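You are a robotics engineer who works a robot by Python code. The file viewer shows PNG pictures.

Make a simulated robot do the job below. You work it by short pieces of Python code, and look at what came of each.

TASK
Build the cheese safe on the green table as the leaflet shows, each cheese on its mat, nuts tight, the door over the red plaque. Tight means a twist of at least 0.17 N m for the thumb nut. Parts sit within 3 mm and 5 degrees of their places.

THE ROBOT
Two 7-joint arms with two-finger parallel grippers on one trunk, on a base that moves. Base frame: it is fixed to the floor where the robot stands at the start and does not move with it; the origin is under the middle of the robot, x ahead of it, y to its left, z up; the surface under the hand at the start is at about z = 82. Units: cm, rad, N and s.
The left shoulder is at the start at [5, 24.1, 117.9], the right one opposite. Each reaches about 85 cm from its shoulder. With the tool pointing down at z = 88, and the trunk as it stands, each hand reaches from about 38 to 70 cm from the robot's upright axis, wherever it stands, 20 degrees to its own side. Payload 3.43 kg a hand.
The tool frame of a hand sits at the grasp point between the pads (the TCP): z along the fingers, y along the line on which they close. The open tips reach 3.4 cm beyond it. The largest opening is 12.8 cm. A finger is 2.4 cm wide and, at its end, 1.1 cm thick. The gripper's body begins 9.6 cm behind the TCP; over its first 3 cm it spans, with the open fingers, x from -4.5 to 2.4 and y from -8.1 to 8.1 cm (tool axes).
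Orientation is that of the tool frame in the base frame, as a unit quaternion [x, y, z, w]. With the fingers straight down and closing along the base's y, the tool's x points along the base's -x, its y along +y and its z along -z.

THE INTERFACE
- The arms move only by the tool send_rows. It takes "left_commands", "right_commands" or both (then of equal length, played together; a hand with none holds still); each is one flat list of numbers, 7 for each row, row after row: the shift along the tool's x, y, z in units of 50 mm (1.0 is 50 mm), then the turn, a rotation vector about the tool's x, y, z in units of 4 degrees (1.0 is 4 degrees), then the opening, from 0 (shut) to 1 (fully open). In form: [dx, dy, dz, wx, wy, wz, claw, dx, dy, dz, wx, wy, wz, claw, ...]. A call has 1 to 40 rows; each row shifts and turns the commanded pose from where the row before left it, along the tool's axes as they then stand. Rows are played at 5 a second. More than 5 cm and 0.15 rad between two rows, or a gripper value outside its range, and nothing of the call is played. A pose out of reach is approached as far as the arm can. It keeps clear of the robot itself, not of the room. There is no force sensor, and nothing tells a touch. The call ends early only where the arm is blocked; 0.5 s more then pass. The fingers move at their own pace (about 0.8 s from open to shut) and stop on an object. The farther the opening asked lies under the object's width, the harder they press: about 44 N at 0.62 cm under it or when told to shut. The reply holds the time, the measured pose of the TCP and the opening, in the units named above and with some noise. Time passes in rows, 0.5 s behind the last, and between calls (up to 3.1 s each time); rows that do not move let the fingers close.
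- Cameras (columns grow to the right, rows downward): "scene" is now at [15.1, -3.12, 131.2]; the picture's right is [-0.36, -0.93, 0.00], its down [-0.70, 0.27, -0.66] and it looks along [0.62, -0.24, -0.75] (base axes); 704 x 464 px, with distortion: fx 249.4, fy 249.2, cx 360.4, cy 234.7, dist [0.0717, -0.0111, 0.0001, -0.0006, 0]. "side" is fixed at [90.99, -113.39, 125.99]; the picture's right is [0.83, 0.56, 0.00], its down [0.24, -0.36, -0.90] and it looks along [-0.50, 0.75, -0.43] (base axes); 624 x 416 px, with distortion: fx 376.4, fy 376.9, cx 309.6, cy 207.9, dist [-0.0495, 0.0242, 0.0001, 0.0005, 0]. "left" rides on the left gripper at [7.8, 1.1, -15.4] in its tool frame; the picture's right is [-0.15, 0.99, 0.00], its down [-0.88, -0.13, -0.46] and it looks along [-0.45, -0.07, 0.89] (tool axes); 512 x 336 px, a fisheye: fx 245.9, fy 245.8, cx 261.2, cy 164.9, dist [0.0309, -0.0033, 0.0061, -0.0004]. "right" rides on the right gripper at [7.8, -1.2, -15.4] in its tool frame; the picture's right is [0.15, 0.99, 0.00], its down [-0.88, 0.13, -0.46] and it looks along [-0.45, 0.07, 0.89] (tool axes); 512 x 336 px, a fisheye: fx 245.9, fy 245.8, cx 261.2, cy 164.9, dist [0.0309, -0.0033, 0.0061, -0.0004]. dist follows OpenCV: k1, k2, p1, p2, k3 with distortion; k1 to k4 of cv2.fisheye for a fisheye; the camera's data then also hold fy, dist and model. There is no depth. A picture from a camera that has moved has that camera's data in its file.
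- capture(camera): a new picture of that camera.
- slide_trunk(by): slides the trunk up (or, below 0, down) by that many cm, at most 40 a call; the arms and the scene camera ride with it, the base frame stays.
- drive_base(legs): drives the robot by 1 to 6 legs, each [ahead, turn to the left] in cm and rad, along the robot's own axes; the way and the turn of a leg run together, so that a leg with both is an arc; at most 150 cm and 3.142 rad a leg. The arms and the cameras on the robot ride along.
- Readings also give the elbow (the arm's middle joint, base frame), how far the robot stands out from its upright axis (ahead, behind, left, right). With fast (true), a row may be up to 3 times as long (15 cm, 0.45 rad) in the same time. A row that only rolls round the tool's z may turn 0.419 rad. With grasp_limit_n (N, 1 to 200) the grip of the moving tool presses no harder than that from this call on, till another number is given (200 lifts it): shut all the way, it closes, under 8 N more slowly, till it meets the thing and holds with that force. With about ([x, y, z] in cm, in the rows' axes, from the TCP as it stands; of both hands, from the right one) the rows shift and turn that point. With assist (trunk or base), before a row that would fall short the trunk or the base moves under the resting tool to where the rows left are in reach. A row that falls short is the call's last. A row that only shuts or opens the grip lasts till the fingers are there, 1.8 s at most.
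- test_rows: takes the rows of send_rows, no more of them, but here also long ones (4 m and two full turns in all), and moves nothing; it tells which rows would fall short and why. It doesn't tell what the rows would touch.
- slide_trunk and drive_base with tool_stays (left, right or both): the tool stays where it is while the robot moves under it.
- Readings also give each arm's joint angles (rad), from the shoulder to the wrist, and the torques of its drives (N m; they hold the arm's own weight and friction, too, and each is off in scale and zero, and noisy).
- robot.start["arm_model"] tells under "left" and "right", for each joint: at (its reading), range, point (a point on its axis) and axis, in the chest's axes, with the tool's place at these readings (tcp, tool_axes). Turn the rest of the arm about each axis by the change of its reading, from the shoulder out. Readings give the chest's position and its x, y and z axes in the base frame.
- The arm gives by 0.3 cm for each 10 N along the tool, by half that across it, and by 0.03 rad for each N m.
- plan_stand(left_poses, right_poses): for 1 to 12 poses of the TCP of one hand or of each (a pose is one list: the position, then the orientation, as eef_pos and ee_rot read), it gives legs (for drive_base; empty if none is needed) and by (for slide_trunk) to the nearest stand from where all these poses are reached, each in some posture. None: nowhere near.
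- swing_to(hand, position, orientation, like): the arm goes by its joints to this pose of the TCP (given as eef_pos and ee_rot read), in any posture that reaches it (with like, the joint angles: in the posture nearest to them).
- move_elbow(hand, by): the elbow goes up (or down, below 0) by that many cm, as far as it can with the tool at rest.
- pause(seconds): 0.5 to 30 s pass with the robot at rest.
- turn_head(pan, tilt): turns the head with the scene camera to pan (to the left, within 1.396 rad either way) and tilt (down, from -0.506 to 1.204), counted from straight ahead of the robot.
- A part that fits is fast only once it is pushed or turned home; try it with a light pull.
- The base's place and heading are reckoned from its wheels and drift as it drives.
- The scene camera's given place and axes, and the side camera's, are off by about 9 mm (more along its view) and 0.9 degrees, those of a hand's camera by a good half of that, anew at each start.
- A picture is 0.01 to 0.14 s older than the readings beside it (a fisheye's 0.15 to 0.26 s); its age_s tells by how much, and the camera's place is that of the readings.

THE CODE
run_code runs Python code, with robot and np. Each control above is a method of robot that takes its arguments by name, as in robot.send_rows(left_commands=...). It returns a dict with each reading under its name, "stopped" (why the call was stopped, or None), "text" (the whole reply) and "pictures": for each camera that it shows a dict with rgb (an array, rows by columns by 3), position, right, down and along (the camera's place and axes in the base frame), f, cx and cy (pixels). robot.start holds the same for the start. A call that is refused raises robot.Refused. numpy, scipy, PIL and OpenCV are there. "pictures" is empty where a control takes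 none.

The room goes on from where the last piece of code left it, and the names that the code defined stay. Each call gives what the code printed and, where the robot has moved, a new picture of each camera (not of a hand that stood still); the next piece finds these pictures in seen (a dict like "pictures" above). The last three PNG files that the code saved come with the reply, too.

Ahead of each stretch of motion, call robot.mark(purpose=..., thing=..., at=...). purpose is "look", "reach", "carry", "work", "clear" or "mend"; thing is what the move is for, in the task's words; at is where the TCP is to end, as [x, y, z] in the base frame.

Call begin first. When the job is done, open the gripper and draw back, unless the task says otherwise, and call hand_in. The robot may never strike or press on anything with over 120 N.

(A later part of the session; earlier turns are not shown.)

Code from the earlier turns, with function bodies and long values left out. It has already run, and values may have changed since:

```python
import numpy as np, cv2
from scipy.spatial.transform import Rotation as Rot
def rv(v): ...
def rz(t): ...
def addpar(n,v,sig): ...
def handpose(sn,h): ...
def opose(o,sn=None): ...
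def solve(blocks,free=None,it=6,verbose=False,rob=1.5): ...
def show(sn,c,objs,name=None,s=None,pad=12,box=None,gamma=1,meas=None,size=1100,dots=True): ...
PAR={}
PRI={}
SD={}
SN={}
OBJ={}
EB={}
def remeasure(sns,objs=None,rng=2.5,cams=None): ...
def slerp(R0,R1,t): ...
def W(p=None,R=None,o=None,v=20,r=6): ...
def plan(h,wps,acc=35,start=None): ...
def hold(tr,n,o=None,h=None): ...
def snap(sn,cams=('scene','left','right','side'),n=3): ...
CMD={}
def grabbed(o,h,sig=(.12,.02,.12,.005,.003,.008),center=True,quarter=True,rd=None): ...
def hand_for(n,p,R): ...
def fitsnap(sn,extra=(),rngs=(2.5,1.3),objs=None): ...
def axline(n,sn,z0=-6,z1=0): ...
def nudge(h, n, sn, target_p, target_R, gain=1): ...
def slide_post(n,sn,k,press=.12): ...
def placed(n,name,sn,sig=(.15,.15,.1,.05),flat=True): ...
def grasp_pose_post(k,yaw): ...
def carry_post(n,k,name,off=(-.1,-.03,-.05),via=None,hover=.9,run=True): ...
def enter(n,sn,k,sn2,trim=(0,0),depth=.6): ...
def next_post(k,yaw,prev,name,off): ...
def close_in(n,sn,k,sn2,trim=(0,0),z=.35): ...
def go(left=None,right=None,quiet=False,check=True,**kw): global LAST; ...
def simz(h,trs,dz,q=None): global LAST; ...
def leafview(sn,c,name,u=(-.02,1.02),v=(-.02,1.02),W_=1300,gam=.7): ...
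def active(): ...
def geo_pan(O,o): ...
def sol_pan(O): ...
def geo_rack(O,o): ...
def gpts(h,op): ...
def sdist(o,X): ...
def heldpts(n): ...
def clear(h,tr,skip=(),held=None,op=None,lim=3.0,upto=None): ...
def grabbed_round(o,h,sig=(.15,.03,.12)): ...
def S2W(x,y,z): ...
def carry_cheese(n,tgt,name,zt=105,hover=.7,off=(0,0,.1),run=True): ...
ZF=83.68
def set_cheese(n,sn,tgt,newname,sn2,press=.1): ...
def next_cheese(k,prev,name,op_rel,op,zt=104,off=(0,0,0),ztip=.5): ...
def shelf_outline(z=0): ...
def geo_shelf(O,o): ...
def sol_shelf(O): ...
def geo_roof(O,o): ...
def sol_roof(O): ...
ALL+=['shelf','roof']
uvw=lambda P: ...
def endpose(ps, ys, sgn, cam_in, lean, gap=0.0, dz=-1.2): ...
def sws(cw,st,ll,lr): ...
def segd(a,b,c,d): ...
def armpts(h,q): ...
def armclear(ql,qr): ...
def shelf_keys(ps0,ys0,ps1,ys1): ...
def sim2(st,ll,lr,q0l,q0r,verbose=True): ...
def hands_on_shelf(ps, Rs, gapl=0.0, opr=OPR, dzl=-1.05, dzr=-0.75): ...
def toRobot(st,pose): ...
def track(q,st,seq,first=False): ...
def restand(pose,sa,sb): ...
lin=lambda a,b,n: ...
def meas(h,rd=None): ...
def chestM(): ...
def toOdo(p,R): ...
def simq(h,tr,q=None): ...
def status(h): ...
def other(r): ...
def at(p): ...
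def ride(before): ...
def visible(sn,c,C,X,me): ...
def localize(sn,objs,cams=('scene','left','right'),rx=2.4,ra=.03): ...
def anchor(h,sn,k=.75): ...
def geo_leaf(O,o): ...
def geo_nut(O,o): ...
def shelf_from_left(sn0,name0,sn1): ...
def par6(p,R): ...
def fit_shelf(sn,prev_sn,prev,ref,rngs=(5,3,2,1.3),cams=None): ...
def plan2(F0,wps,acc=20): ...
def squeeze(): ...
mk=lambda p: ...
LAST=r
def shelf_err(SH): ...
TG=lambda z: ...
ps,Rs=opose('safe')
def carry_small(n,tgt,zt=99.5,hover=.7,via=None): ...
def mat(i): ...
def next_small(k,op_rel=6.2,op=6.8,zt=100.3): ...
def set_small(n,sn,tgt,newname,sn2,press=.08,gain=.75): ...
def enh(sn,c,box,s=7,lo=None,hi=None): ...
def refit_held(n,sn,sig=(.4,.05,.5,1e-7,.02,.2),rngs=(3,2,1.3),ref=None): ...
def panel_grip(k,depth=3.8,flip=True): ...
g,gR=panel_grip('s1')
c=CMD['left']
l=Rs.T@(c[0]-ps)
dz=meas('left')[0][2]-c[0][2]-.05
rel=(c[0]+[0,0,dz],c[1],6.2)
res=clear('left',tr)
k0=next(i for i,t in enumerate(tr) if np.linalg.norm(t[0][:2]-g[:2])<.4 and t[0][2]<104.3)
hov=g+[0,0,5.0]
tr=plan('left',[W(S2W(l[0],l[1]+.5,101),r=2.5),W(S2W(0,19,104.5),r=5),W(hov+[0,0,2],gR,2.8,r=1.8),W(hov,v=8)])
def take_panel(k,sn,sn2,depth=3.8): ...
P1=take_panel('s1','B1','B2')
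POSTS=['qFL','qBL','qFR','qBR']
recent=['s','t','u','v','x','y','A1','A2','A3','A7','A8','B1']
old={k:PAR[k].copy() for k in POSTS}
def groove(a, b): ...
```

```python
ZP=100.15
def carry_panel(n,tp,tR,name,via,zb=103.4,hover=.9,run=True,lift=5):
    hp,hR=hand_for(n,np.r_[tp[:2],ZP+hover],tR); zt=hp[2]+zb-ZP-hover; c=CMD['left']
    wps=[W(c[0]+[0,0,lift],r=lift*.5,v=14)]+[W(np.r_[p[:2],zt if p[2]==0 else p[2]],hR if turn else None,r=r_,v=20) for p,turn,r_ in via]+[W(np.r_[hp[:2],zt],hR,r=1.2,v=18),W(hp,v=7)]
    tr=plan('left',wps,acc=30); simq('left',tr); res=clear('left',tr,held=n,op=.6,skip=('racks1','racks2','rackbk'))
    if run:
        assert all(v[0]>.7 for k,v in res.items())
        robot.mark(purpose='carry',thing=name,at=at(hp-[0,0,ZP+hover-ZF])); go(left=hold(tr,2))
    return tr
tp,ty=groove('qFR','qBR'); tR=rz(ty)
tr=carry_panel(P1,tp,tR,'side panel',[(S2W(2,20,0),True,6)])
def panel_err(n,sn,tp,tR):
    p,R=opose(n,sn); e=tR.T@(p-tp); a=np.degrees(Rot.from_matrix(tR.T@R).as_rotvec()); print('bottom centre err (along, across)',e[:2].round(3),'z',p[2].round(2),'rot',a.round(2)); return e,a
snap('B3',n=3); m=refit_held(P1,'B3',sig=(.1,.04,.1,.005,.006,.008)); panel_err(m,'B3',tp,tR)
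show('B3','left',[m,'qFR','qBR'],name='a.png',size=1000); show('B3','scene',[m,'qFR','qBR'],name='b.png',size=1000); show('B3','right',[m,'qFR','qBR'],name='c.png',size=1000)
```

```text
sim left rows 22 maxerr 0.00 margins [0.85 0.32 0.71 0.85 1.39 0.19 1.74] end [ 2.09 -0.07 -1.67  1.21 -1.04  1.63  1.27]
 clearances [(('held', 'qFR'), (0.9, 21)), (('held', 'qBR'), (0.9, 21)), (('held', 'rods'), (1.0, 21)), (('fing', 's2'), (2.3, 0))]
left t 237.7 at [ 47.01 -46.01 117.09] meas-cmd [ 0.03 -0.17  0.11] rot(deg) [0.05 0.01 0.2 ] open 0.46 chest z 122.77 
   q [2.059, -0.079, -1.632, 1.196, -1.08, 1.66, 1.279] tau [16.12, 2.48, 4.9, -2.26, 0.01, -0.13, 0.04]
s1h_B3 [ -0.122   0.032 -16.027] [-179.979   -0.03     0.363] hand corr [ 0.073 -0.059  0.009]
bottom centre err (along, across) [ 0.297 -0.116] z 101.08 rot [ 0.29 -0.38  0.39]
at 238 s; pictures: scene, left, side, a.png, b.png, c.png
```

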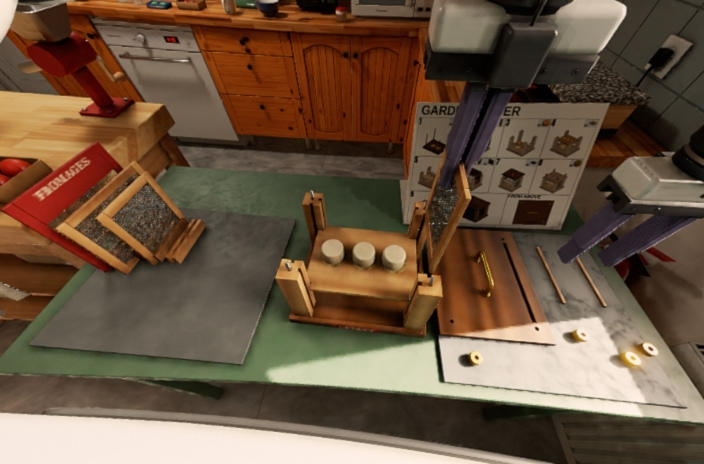

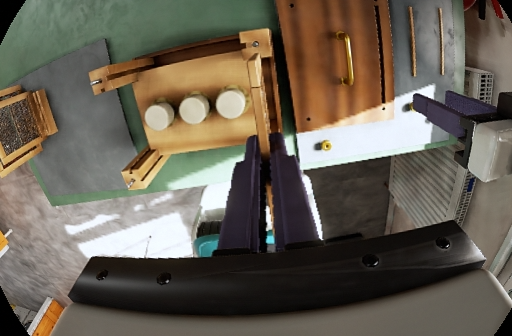

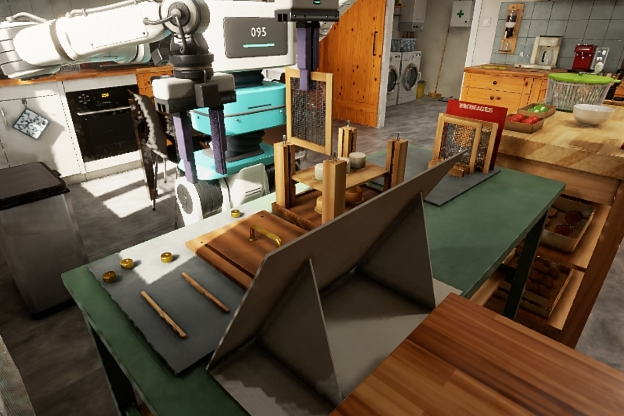

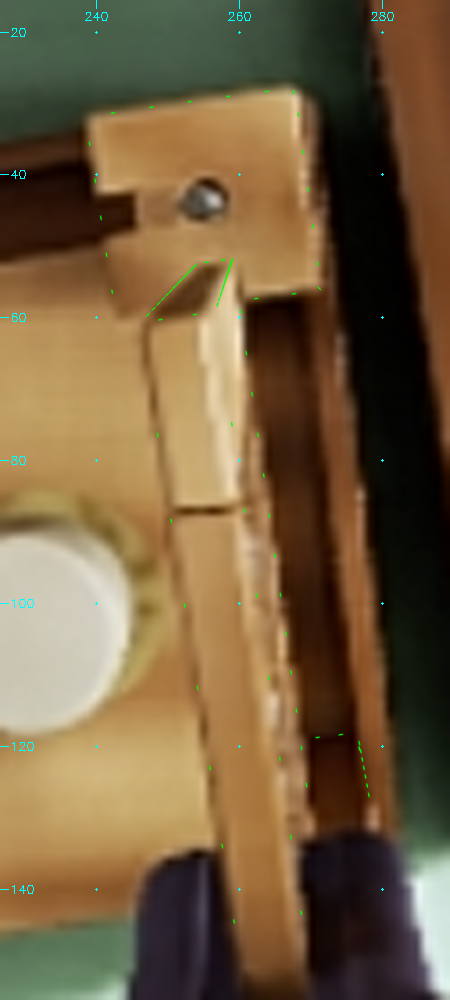

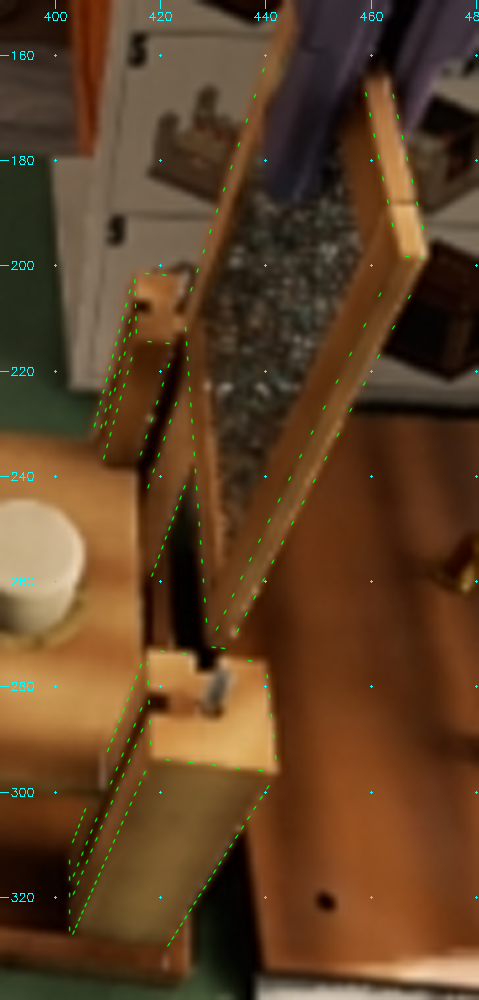

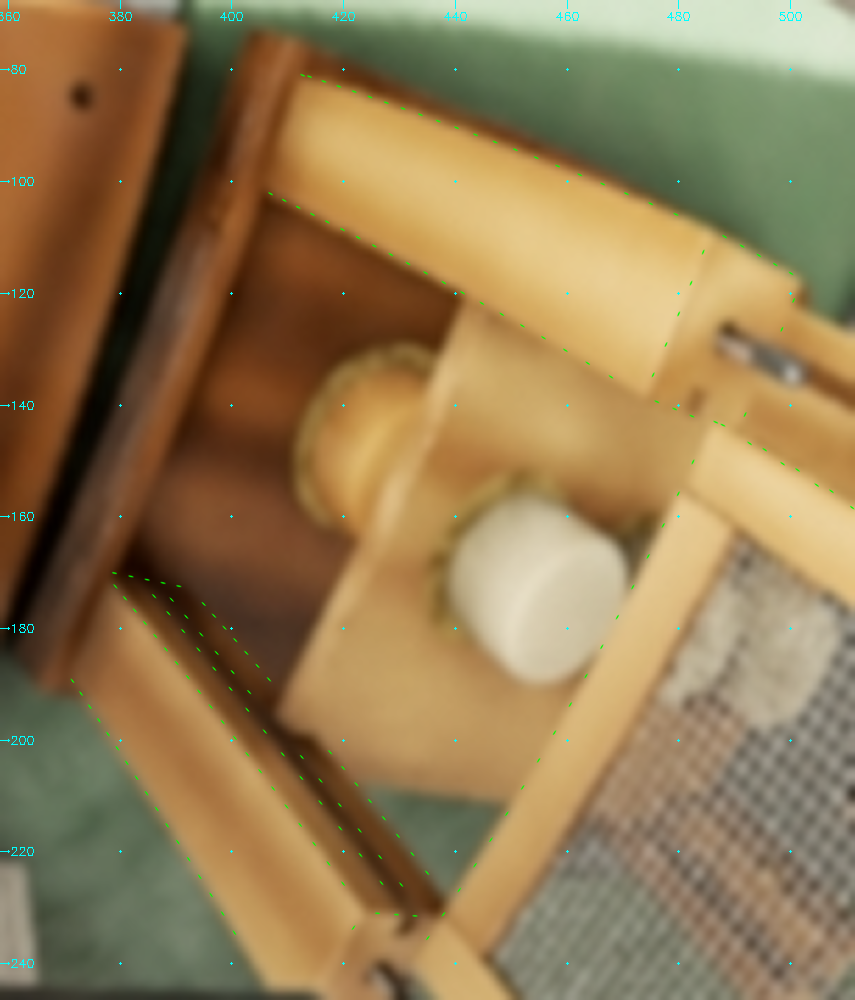

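```python
print(PAR['dside'],PRI['dside'])
for rg in(2,1.3):
    remeasure(['B3'],[m],rng=rg); solve([b for b in EB.values() if b['sn']=='B3'],free=lambda k:k.endswith('@B3') or k in(m,'dside'),it=5,verbose=True)
print(PAR['dside'],SD['dside'],PAR[m][:3],np.degrees(PAR[m][3:])); panel_err(m,'B3',tp,tR)
show('B3','scene',[m,'qFR','qBR'],name='a.png',box=(405,240,450,300),size=900); show('B3','side',[m,'qFR','qBR'],name='b.png',box=(270,60,360,175),size=1000); show('B3','right',[m,'qFR','qBR'],name='c.png',box=(410,110,512,260),size=1000)
```

```text
[ 7.022  0.299 16.279  1.8    1.8    1.8  ] (array([ 6.953,  0.28 , 16.157,  1.8  ,  1.8  ,  1.8  ]), array([0.3, 0.1, 0.5, 0. , 0. , 0. ]))
solve: N 30 rms 1.105 its 4
solve: N 30 rms 1.071 its 3
[ 7.008  0.29  16.321  1.8    1.8    1.8  ] [0.009 0.005 0.015 0.    0.    0.   ] [ -0.126   0.038 -16.047] [-179.894   -0.024    0.358]
bottom centre err (along, across) [ 0.297 -0.116] z 101.05 rot [ 0.27 -0.4   0.47]
at 238 s; pictures: a.png, b.png, c.png
```

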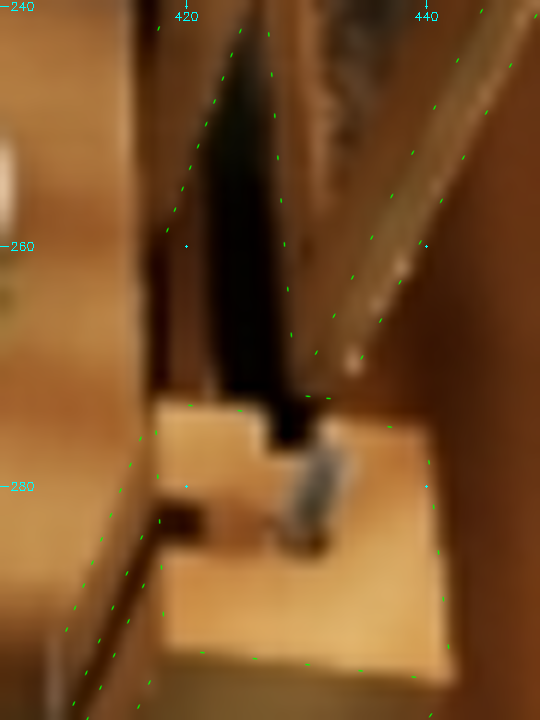

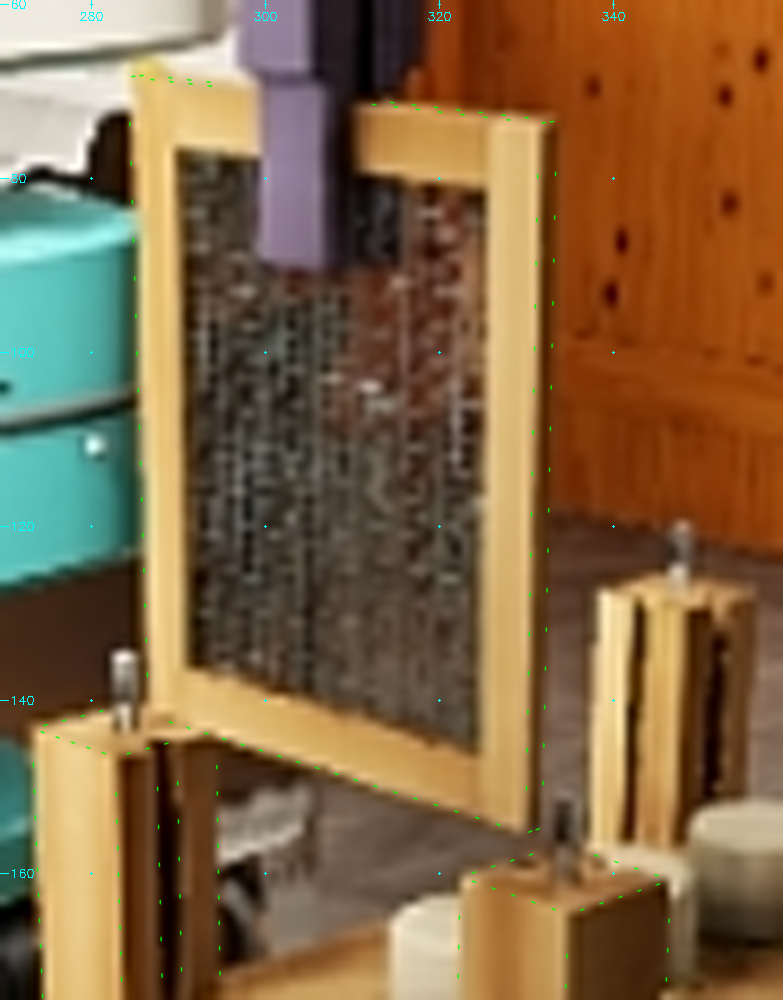

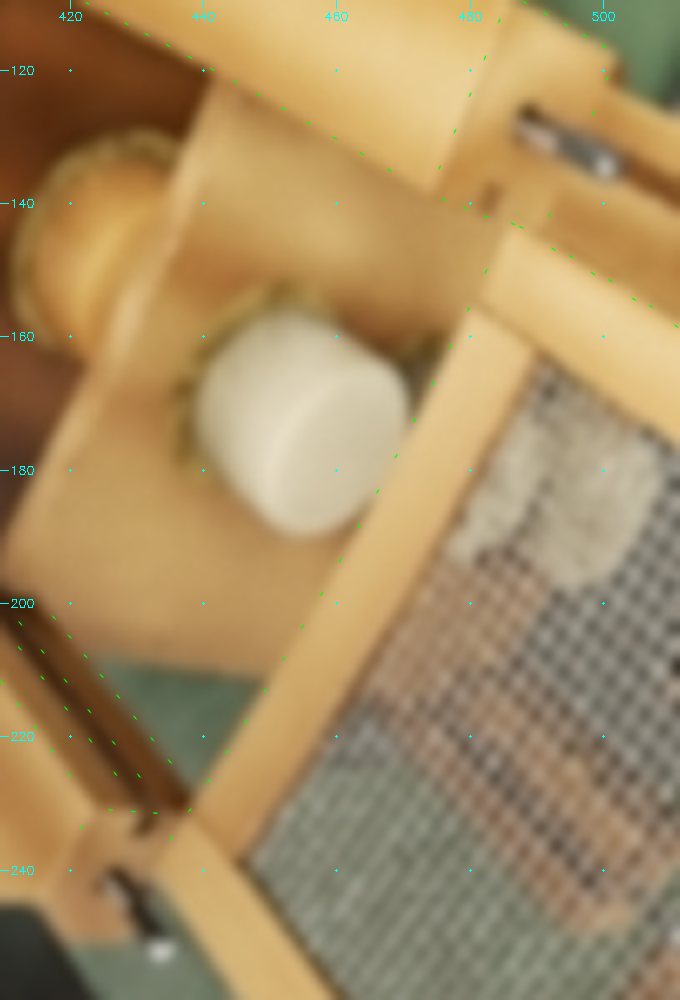

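```python
def approach(n,sn,tp,tR,z,v=2.5,gain=1.,rgain=1.,h='left'):
    p,R=opose(n,sn); t=np.r_[p[:2]+(tp[:2]-p[:2])*gain,z]; hp,hR=nudge(h,n,sn,t,slerp(R,tR,rgain)); return hp,hR
hp,hR=approach(m,'B3',tp,tR,100.5,gain=.95)
go(left=hold(plan('left',[W(hp,hR,v=2)],acc=10),2))
def recheck(prev,sn,tp,tR,posts,cams=('scene','left','right','side'),sig=(.06,.03,.06,.003,.004,.005)):
    base=[o for o in ALL if OBJ[o].get('held')][0]; PAR[base][:]=PAR[prev]; snap(sn,cams=cams,n=3); m=refit_held(base,sn,sig=sig,rngs=(2,1.3)); panel_err(m,sn,tp,tR); return m
m=recheck(m,'B4',tp,tR,None)
show('B4','left',[m,'qFR','qBR'],name='a.png',box=(230,25,285,110),size=900); show('B4','scene',[m,'qFR','qBR'],name='b.png',box=(405,190,470,300),size=1000); show('B4','right',[m,'qFR','qBR'],name='c.png',box=(410,110,512,260),size=1000)
```

```text
left t 238.8 at [ 46.85 -45.58 116.5 ] meas-cmd [-0.01  0.04  0.07] rot(deg) [ 0.25 -0.11  0.18] open 0.46 chest z 122.77 
   q [2.051, -0.065, -1.635, 1.22, -1.082, 1.653, 1.279] tau [15.98, 3.1, 5.6, -2.3, 0.08, 0.01, -0.05]
s1h_B4 [ -0.145   0.016 -16.041] [-179.989   -0.074    0.428] hand corr [ 0.07  -0.159  0.06 ]
bottom centre err (along, across) [-0.018  0.133] z 100.53 rot [ 0.24 -0.01 -0.13]
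at 239 s; pictures: scene, left, side, a.png, b.png, c.png
```

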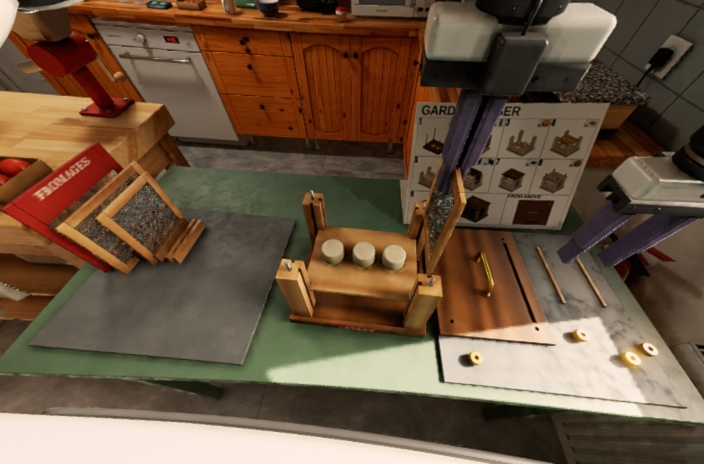

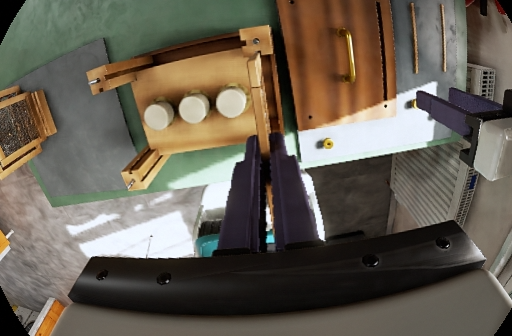

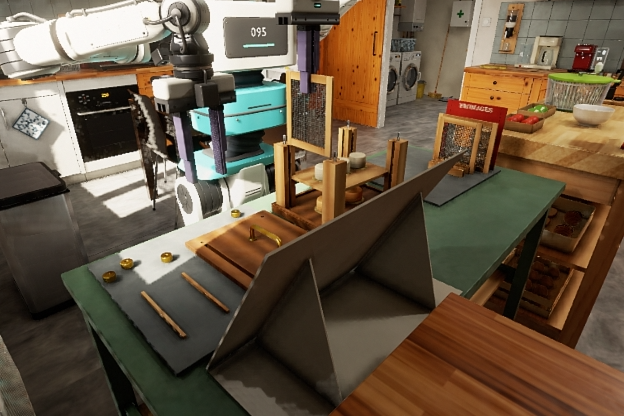

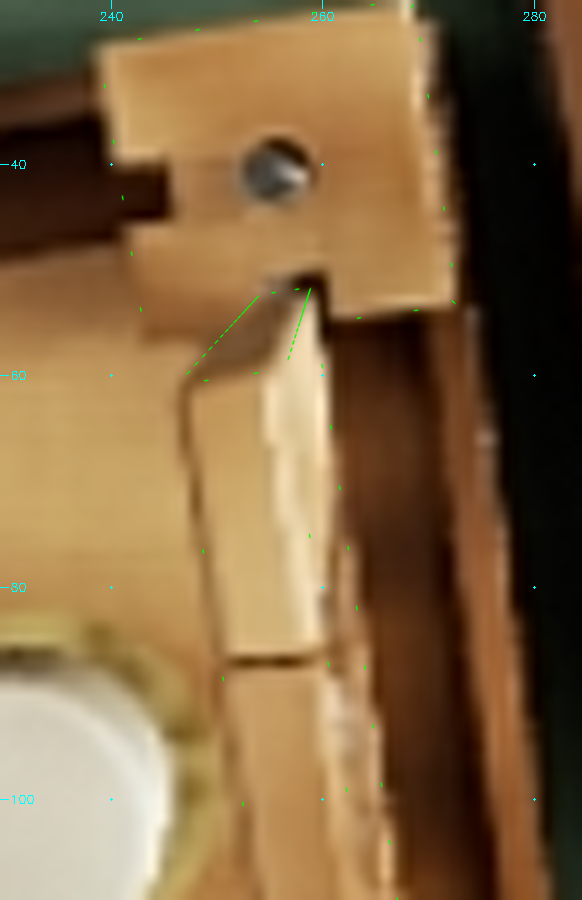

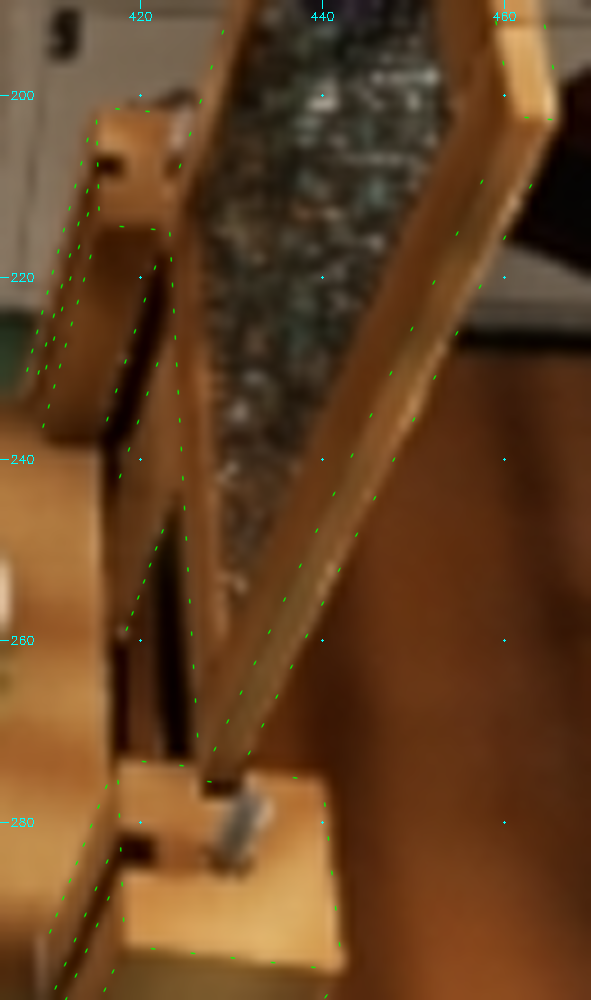

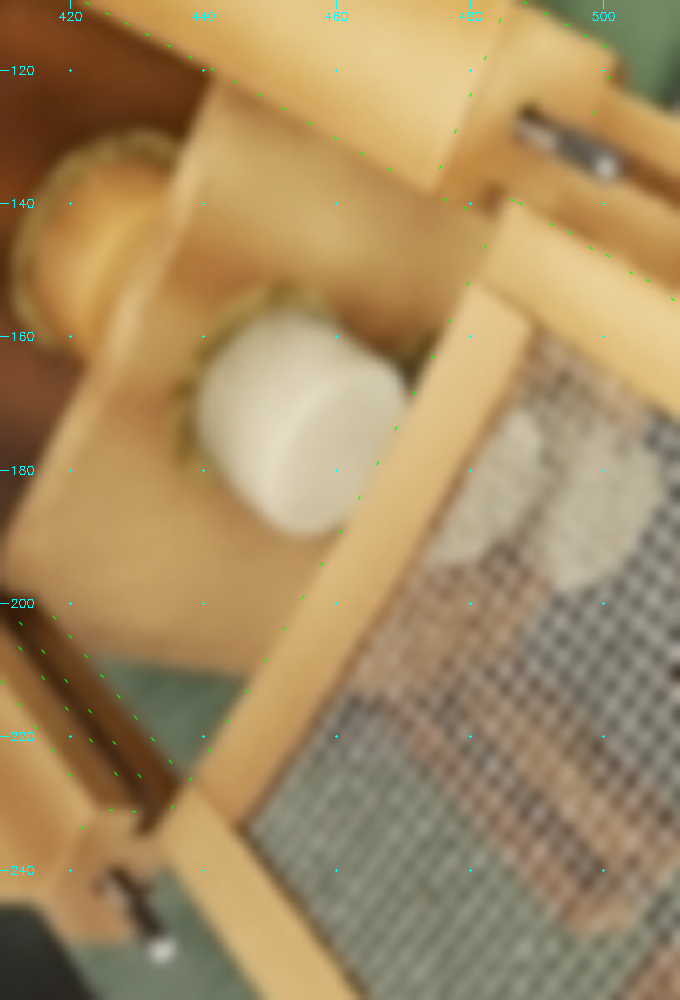

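```python
hp,hR=approach(m,'B4',tp,tR,100.36,gain=.8,rgain=0)
go(left=hold(plan('left',[W(hp,hR,v=1)],acc=10),2))
m=recheck(m,'B5',tp,tR,None)
show('B5','left',[m,'qFR','qBR'],name='a.png',box=(235,25,280,75),size=700); show('B5','scene',[m,'qFR','qBR'],name='b.png',box=(412,255,447,295),size=700)
```

```text
left t 239.9 at [ 46.75 -45.85 116.35] meas-cmd [-0.09 -0.12  0.09] rot(deg) [ 0.26 -0.03  0.16] open 0.46 chest z 122.77 
   q [2.047, -0.07, -1.635, 1.218, -1.082, 1.649, 1.281] tau [16.18, 3.52, 5.69, -2.24, 0.12, 0.01, -0.05]
s1h_B5 [ -0.134   0.032 -16.054] [-179.896   -0.066    0.39 ] hand corr [ 0.092 -0.045  0.039]
bottom centre err (along, across) [-0.071  0.005] z 100.32 rot [ 0.34  0.05 -0.06]
at 240 s; pictures: scene, side, a.png, b.png
```

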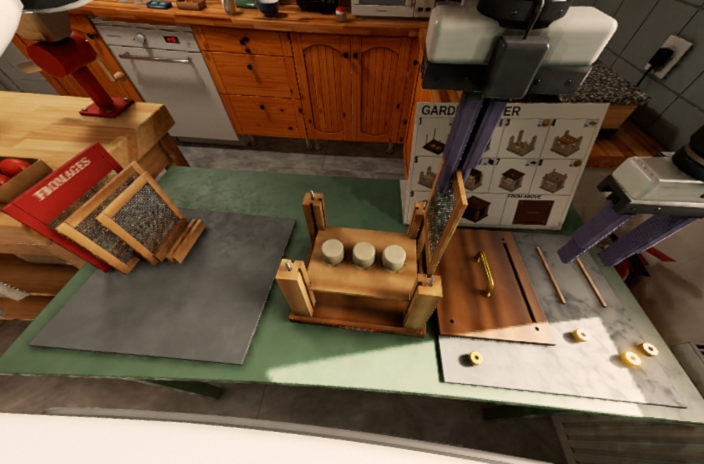

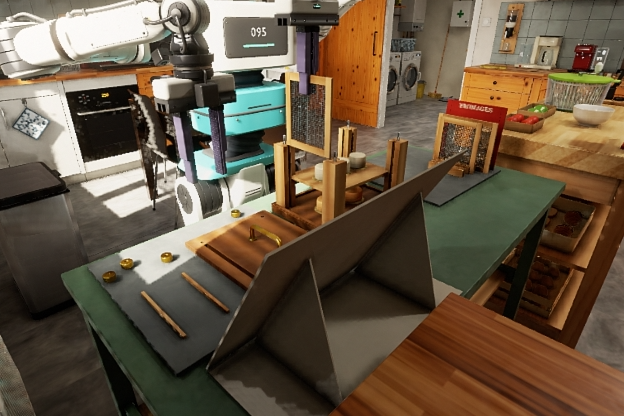

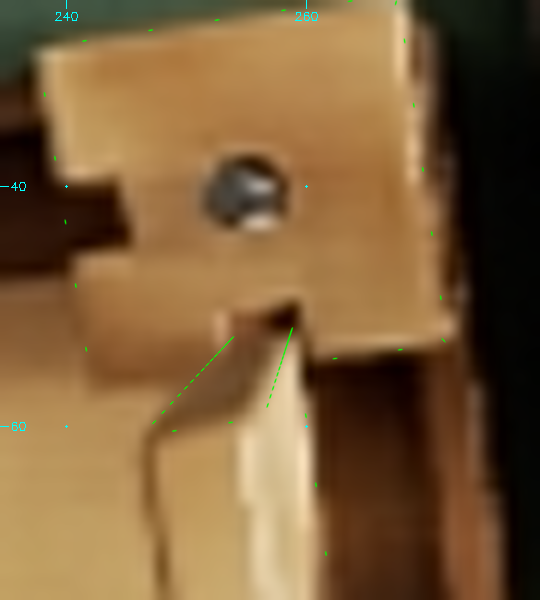

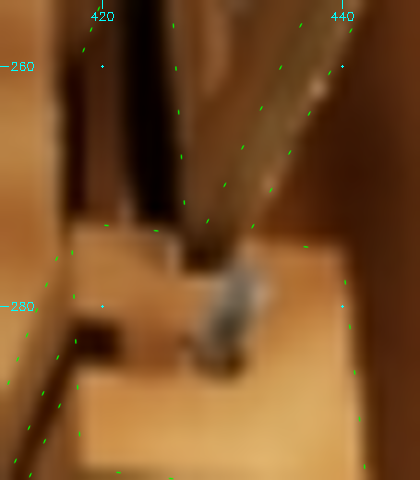

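```python
c=CMD['left']
go(left=hold(plan('left',[W(c[0]+tR[:,0]*.03+[0,0,-.8],v=1.5)],acc=10),1))
m=recheck(m,'B6',tp,tR,None)
show('B6','left',[m,'qFR','qBR'],name='a.png',box=(235,25,280,75),size=700); show('B6','scene',[m,'qFR','qBR'],name='b.png',box=(412,255,447,295),size=700)
```

```text
left t 241.1 at [ 47.   -45.84 115.55] meas-cmd [ 0.13 -0.11  0.09] rot(deg) [ 0.25 -0.09  0.18] open 0.46 chest z 122.77 
   q [2.037, -0.068, -1.644, 1.227, -1.091, 1.637, 1.283] tau [15.77, 2.61, 5.7, -2.46, 0.03, 0.11, -0.08]
s1h_B6 [ -0.123   0.035 -16.03 ] [-179.877   -0.057    0.321] hand corr [-0.024 -0.068  0.046]
bottom centre err (along, across) [0.014 0.006] z 99.62 rot [ 0.27  0.16 -0.01]
at 241 s; pictures: scene, left, side, a.png, b.png
```

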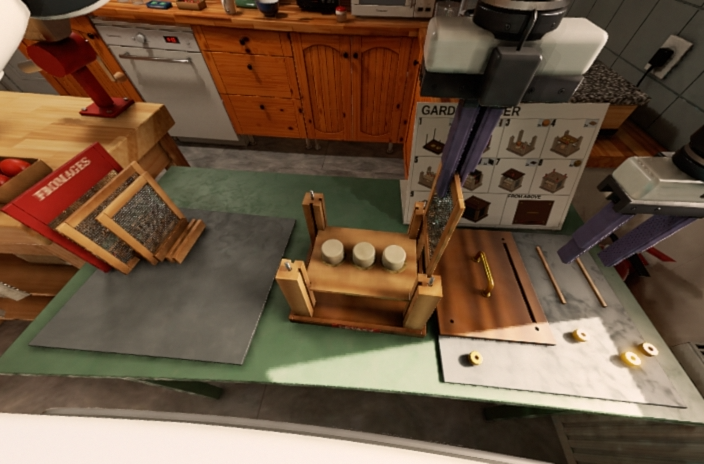

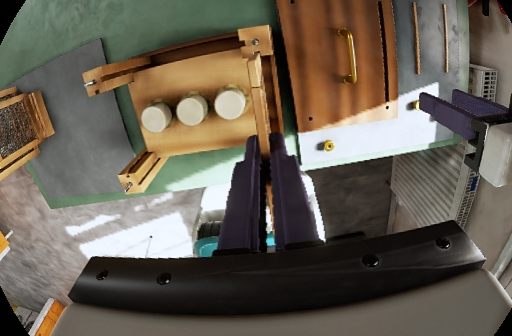

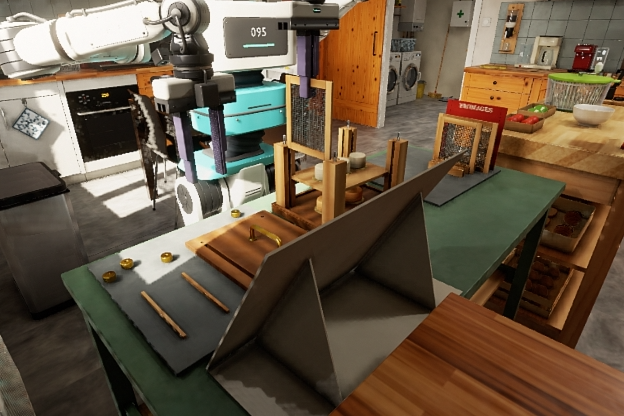

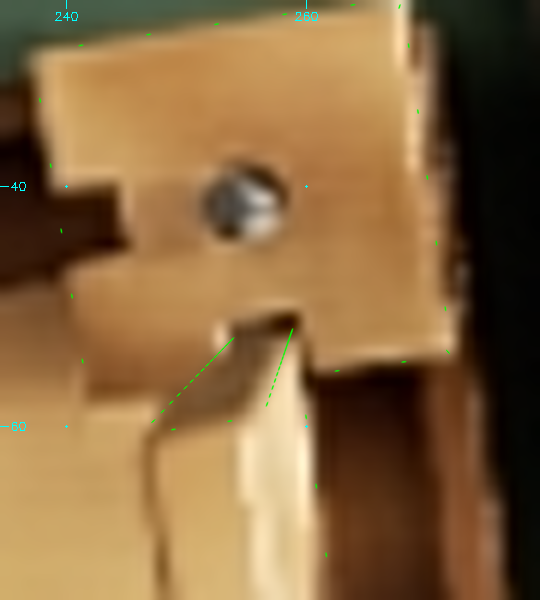

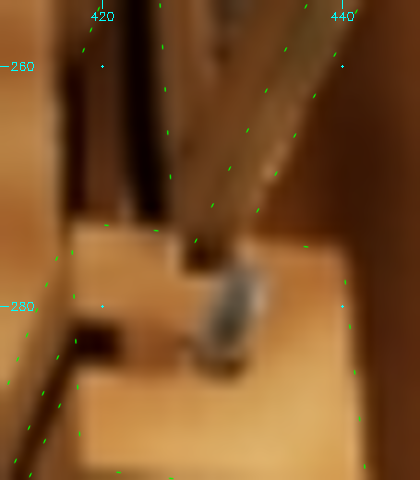

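```python
def slide_panel(m,sn,tp,tR,out,tilt=0.):
    # out: +1 or -1, the outward side along the panel's y
    t1=tp+tR[:,1]*out*.03; R1=tR@rv([out*np.radians(tilt),0,0])
    a=approach(m,sn,t1,R1,93.2); b=approach(m,sn,t1,R1,91.7); d0=meas('left')[0][2]-CMD['left'][0][2]
    go(left=plan('left',[W(*a,v=7,r=.3),W(*b,v=2.5)],acc=15))
    d=meas('left')[0][2]-CMD['left'][0][2]-d0; print('lag',d); assert d<.25
    e=approach(m,sn,t1,tR,ZF+1.0); f=approach(m,sn,t1,tR,ZF+.3)
    go(left=hold(plan('left',[W(*e,v=7,r=.2),W(*f,v=3)],acc=15),1))
    print('lag',meas('left')[0][2]-CMD['left'][0][2]-d0)
slide_panel(m,'B6',tp,tR,-1,.1)
m=recheck(m,'B7',tp,tR,None)
show('B7','left',[m,'qFR','qBR'],name='a.png',size=800); show('B7','scene',[m,'qFR','qBR'],name='b.png',size=800); show('B7','right',[m,'qFR','qBR'],name='c.png',size=900)
```

```text
left t 243.5 at [ 46.87 -45.72 107.6 ] meas-cmd [ 0.04 -0.07  0.07] rot(deg) [ 0.12 -0.1   0.21] open 0.46 chest z 122.77 
   q [1.922, -0.038, -1.73, 1.363, -1.185, 1.478, 1.347] tau [16.13, 1.21, 6.28, -1.6, 0.18, 0.07, -0.03]
lag -0.019735086974336014
!! stopped in row 11 (left hand): the arm was blocked; the commanded pose is now the measured one ['stopped in row 11 (left hand): the arm was blocked; the commanded pose is now the measured one']
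left t 246.1 at [ 47.   -45.92  99.17] meas-cmd [ 0.2  -0.28  7.28] rot(deg) [ 1.13 -0.17  0.2 ] open 0.51 chest z 122.82 
   q [1.801, -0.07, -1.85, 1.381, -1.279, 1.34, 1.375] tau [15.55, 1.06, 6.53, -1.65, -0.33, -1.58, 0.06]
Traceback (most recent call last):
  File "code105", line 10, in <module>
    slide_panel(m,'B6',tp,tR,-1,.1)
    ~~~~~~~~~~~^^^^^^^^^^^^^^^^^^^^
  File "code105", line 8, in slide_panel
    go(left=hold(plan('left',[W(*e,v=7,r=.2),W(*f,v=3)],acc=15),1))
    ~~^^^^^^^^^^^^^^^^^^^^^^^^^^^^^^^^^^^^^^^^^^^^^^^^^^^^^^^^^^^^^
  File "code38", line 24, in go
    if r['stopped'] or any('reach' in l or 'block' in l for l in extra): raise RuntimeError('stopped')
                                                                         ^^^^^^^^^^^^^^^^^^^^^^^^^^^^^
RuntimeError: stopped
at 246 s; pictures: scene, left, side
```

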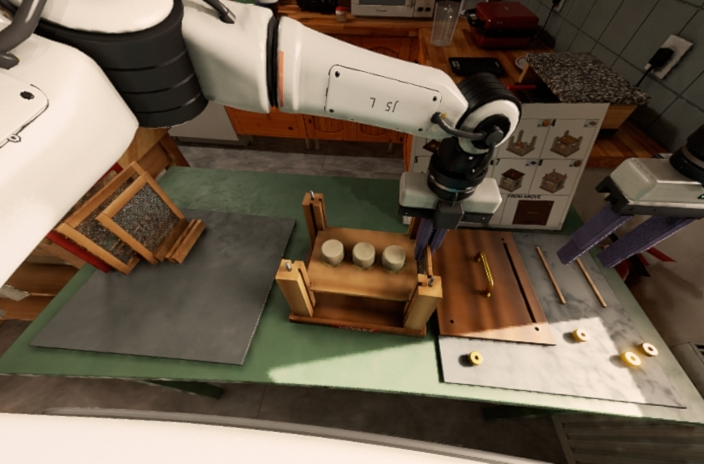

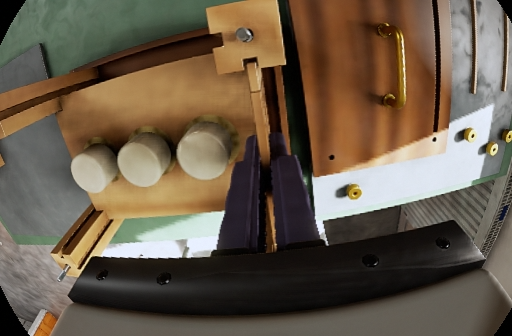

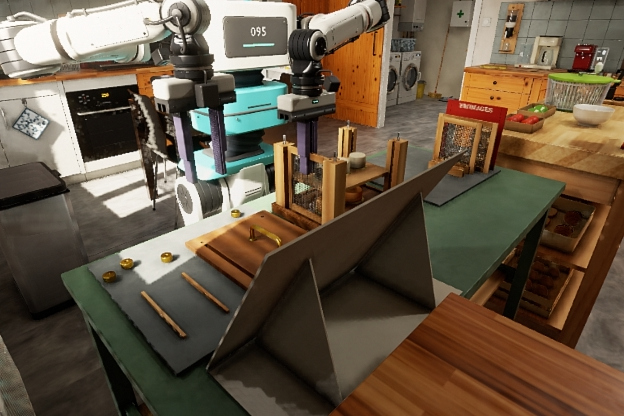

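```python
print(LAST['text'])
p_,R_=meas('left'); CMD['left']=(p_,R_,0)
snap('B7',n=3)
PAR[P1][:]=PAR[m]; PAR[P1][2]+=.5
m=refit_held(P1,'B7',sig=(.2,.1,.6,.01,.03,.02),rngs=(4,2,1.3)); panel_err(m,'B7',tp,tR)
show('B7','left',[m,'qFR','qBR','shelfP','mR','mM','mL','qBL','qFL','roof'],name='a.png'); show('B7','scene',[m,'qFR','qBR','safe','qFL','qBL','mR','mM','mL','shelfP'],name='b.png'); show('B7','right',[m,'qFR','qBR','safe'],name='c.png',size=900)
```

```text
clock: 246.1
left_eef_pos: [47.02, -46.47, 99.18]
left_ee_rot: [0.994, -0.113, -0.002, -0.003]
left_opening: 0.51
left_joint angles: [1.801, -0.07, -1.85, 1.381, -1.279, 1.34, 1.375]
left_joint torques: [15.55, 1.06, 6.53, -1.65, -0.33, -1.58, 0.06]
left_elbow: [46.01, -17.21, 129.33]
right_eef_pos: [40.85, -70.44, 103.85]
right_ee_rot: [0.089, 0.996, 0.003, 0.002]
right_opening: 5.01
right_joint angles: [1.501, 1.178, -1.335, 1.939, 1.611, -1.737, 0.723]
right_joint torques: [11.63, 0.74, 9.11, -0.9, 0.1, -0.11, 0.01]
right_elbow: [14.77, -84.05, 122.49]
left joints allow a turn about the tool's z of: [4.363, -1.745]
trunk travel left (down, up): [-40.2, -0.1]
robot x, y, heading: [6.95, -29.31, -0.216]
stands out: [52.5, 28.0, 29.5, 58.6]
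chest position: [7.53, -29.38, 122.82]
chest axes: [[0.9765, -0.2156, -0.0009], [0.2156, 0.9765, 0.0003], [0.0008, -0.0004, 1.0]]
head pan, tilt: [0.099, 0.92]
stopped in row 11 (left hand): the arm was blocked; the commanded pose is now the measured one
s1h_B7 [ -0.121  -0.01  -15.015] [-179.571   -0.361   -0.646] hand corr [-0.088 -0.092 -0.293]
bottom centre err (along, across) [0.108 0.003] z 83.86 rot [0.72 0.69 0.66]
at 246 s; pictures: a.png, b.png, c.png
```

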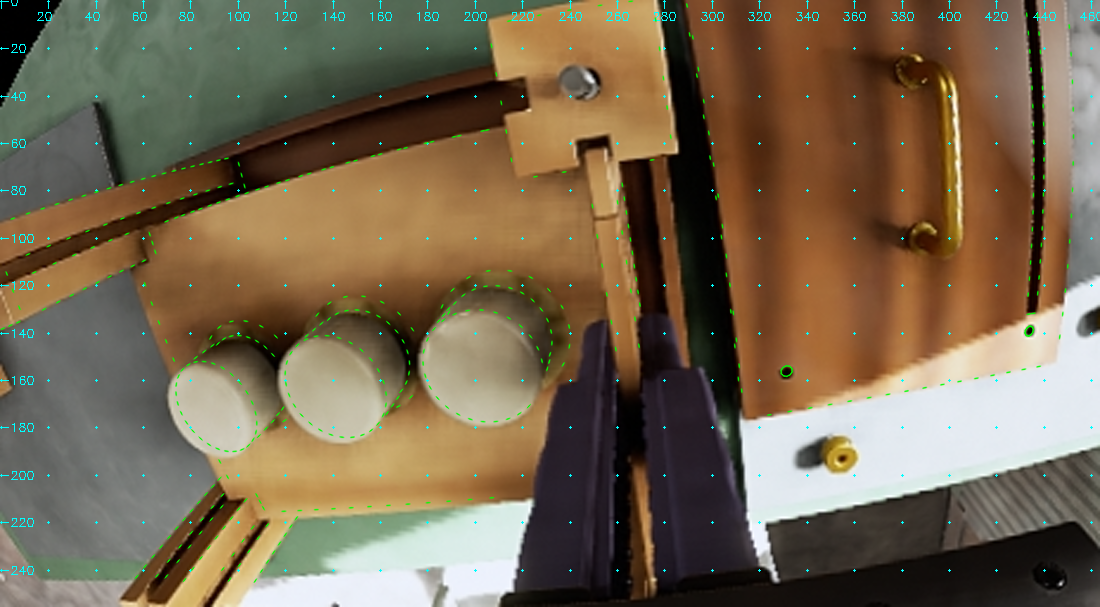

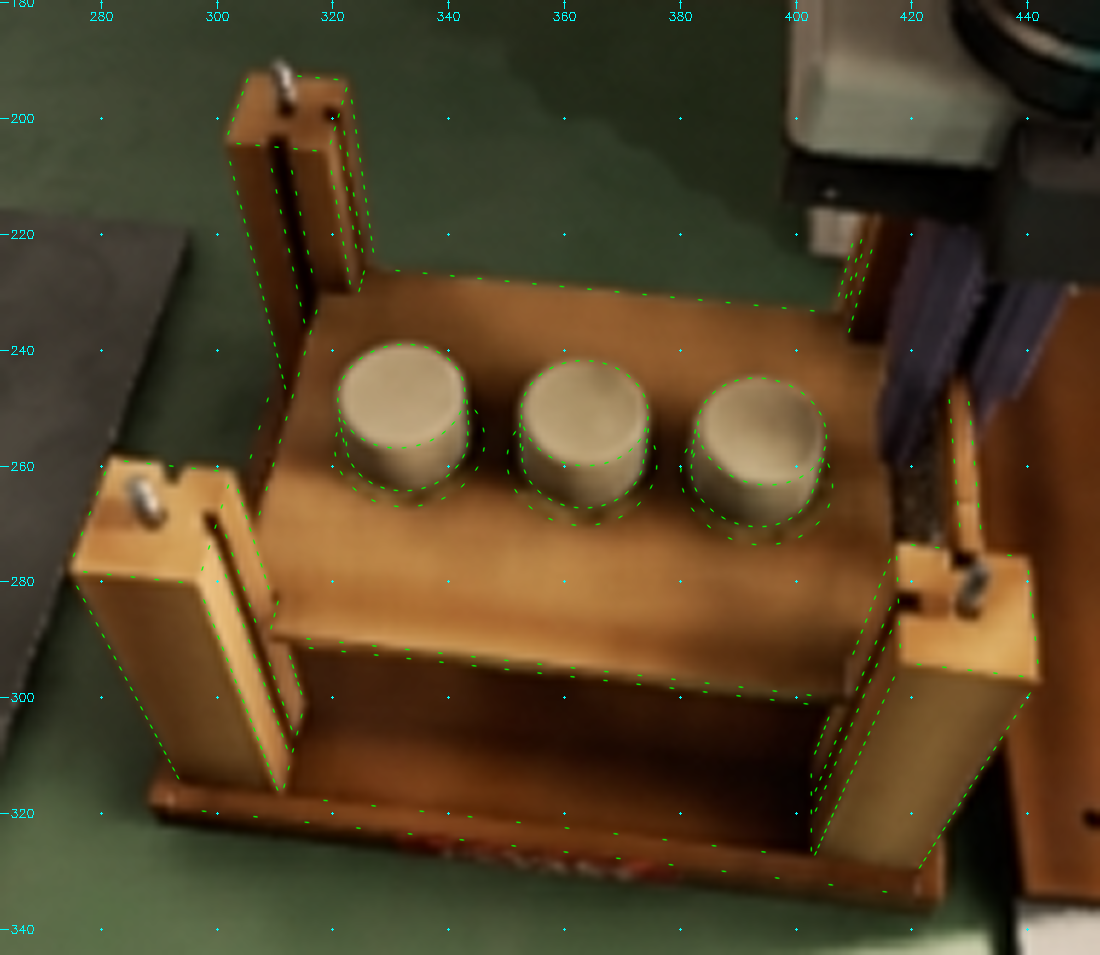

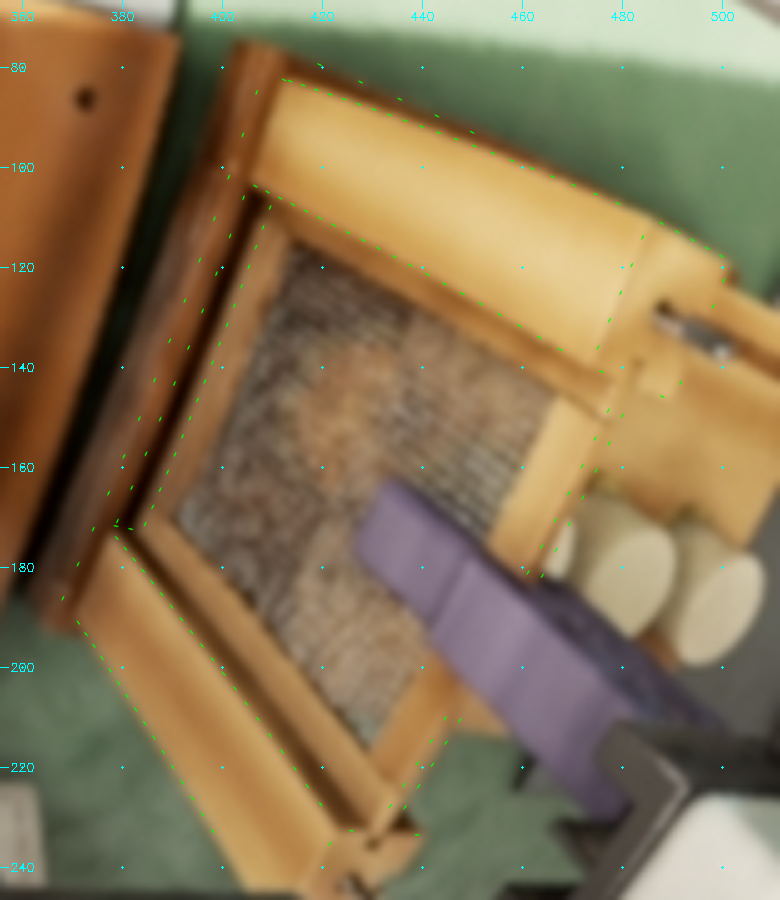

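```python
def place_panel(base,name,tp,ty):
    O=dict(OBJ[base]); O.pop('held'); O.pop('G'); O['par']=[name]+O['par'][1:]; addpar(name,np.r_[tp[:2],ZF,ty,0,0],[.12,.06,.2,.005,.005,.008]); OBJ[name]=O; ALL[ALL.index(base)]=name
place_panel(P1,'pR',tp,ty)
def next_panel(k,prev,name,depth=3.8,off=(-.07,.08,.04),zt=105.2,op=2.8,via=None,run=True,ztop=None):
    c=CMD['left']; rel=(c[0],c[1],1.8); CMD['left']=rel; g,gR=panel_grip(k,depth); g=g-np.array(off); zh=max(zt,g[2]+6.5)
    wps=[W(np.r_[c[0][:2],zt],r=1.2,v=14)]+(via or [])+[W(np.r_[g[:2],zh],gR,op,r=2.2,v=22),W(g,v=8)]
    tr=plan('left',wps); simq('left',tr); res=clear('left',tr); CMD['left']=c
    if not run: return tr
    assert all(v[0]>.4 for v in res.values())
    robot.mark(purpose='clear',thing=prev,at=at(np.r_[c[0][:2],zt])); go(left=[rel],quiet=True)
    robot.mark(purpose='reach',thing=name,at=at(g)); go(left=hold(tr,1))
next_panel('s2','side panel','side panel')
snap('B8',cams=('scene','left','right'),n=3); fitsnap('B8',['s2','pR']); print(PAR['pR'][:3]-tp,np.degrees(PAR['pR'][3:]),PAR['s2'])
g,gR=panel_grip('s2'); hp,hR=handpose('B8','left'); print('grip err',gR.T@(hp-g),np.degrees(Rot.from_matrix(hR@gR.T).as_rotvec()), 'off',hp-CMD['left'][0])
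show('B8','left',['s2','bk','dr'],name='a.png',size=900); show('B8','right',['pR','qFR','qBR'],name='b.png',size=800)
```

```text
sim left rows 22 maxerr 0.00 margins [1.02 0.34 0.67 0.71 1.41 0.39 1.63] end [ 1.77  1.17 -1.89  1.24 -1.45  1.47  0.05]
 clearances [(('fing', 'pR'), (0.6, 1)), (('fing', 's2'), (1.0, 18)), (('fing', 'bk'), (1.2, 21)), (('fing', 'mR'), (1.3, 0))]
left t 251.6 at [65.96 11.74 98.57] meas-cmd [-0.06 -0.08  0.  ] rot(deg) [-0.05 -0.24 -0.05] open 2.81 chest z 123.22 
   q [1.806, 1.162, -1.955, 1.244, -1.428, 1.438, 0.045] tau [13.33, -2.44, 6.15, -0.75, 0.02, -0.1, 0.05]
[-0.112 -0.125 -0.013] [-12.641  -0.235   0.092] [65.981 11.929 82.644 -0.223  0.002 -0.002]
grip err [0.19  0.013 0.203] [-0.131 -0.348 -0.088] off [ 0.108  0.024 -0.202]
at 252 s; pictures: scene, left, side, a.png, b.png
```

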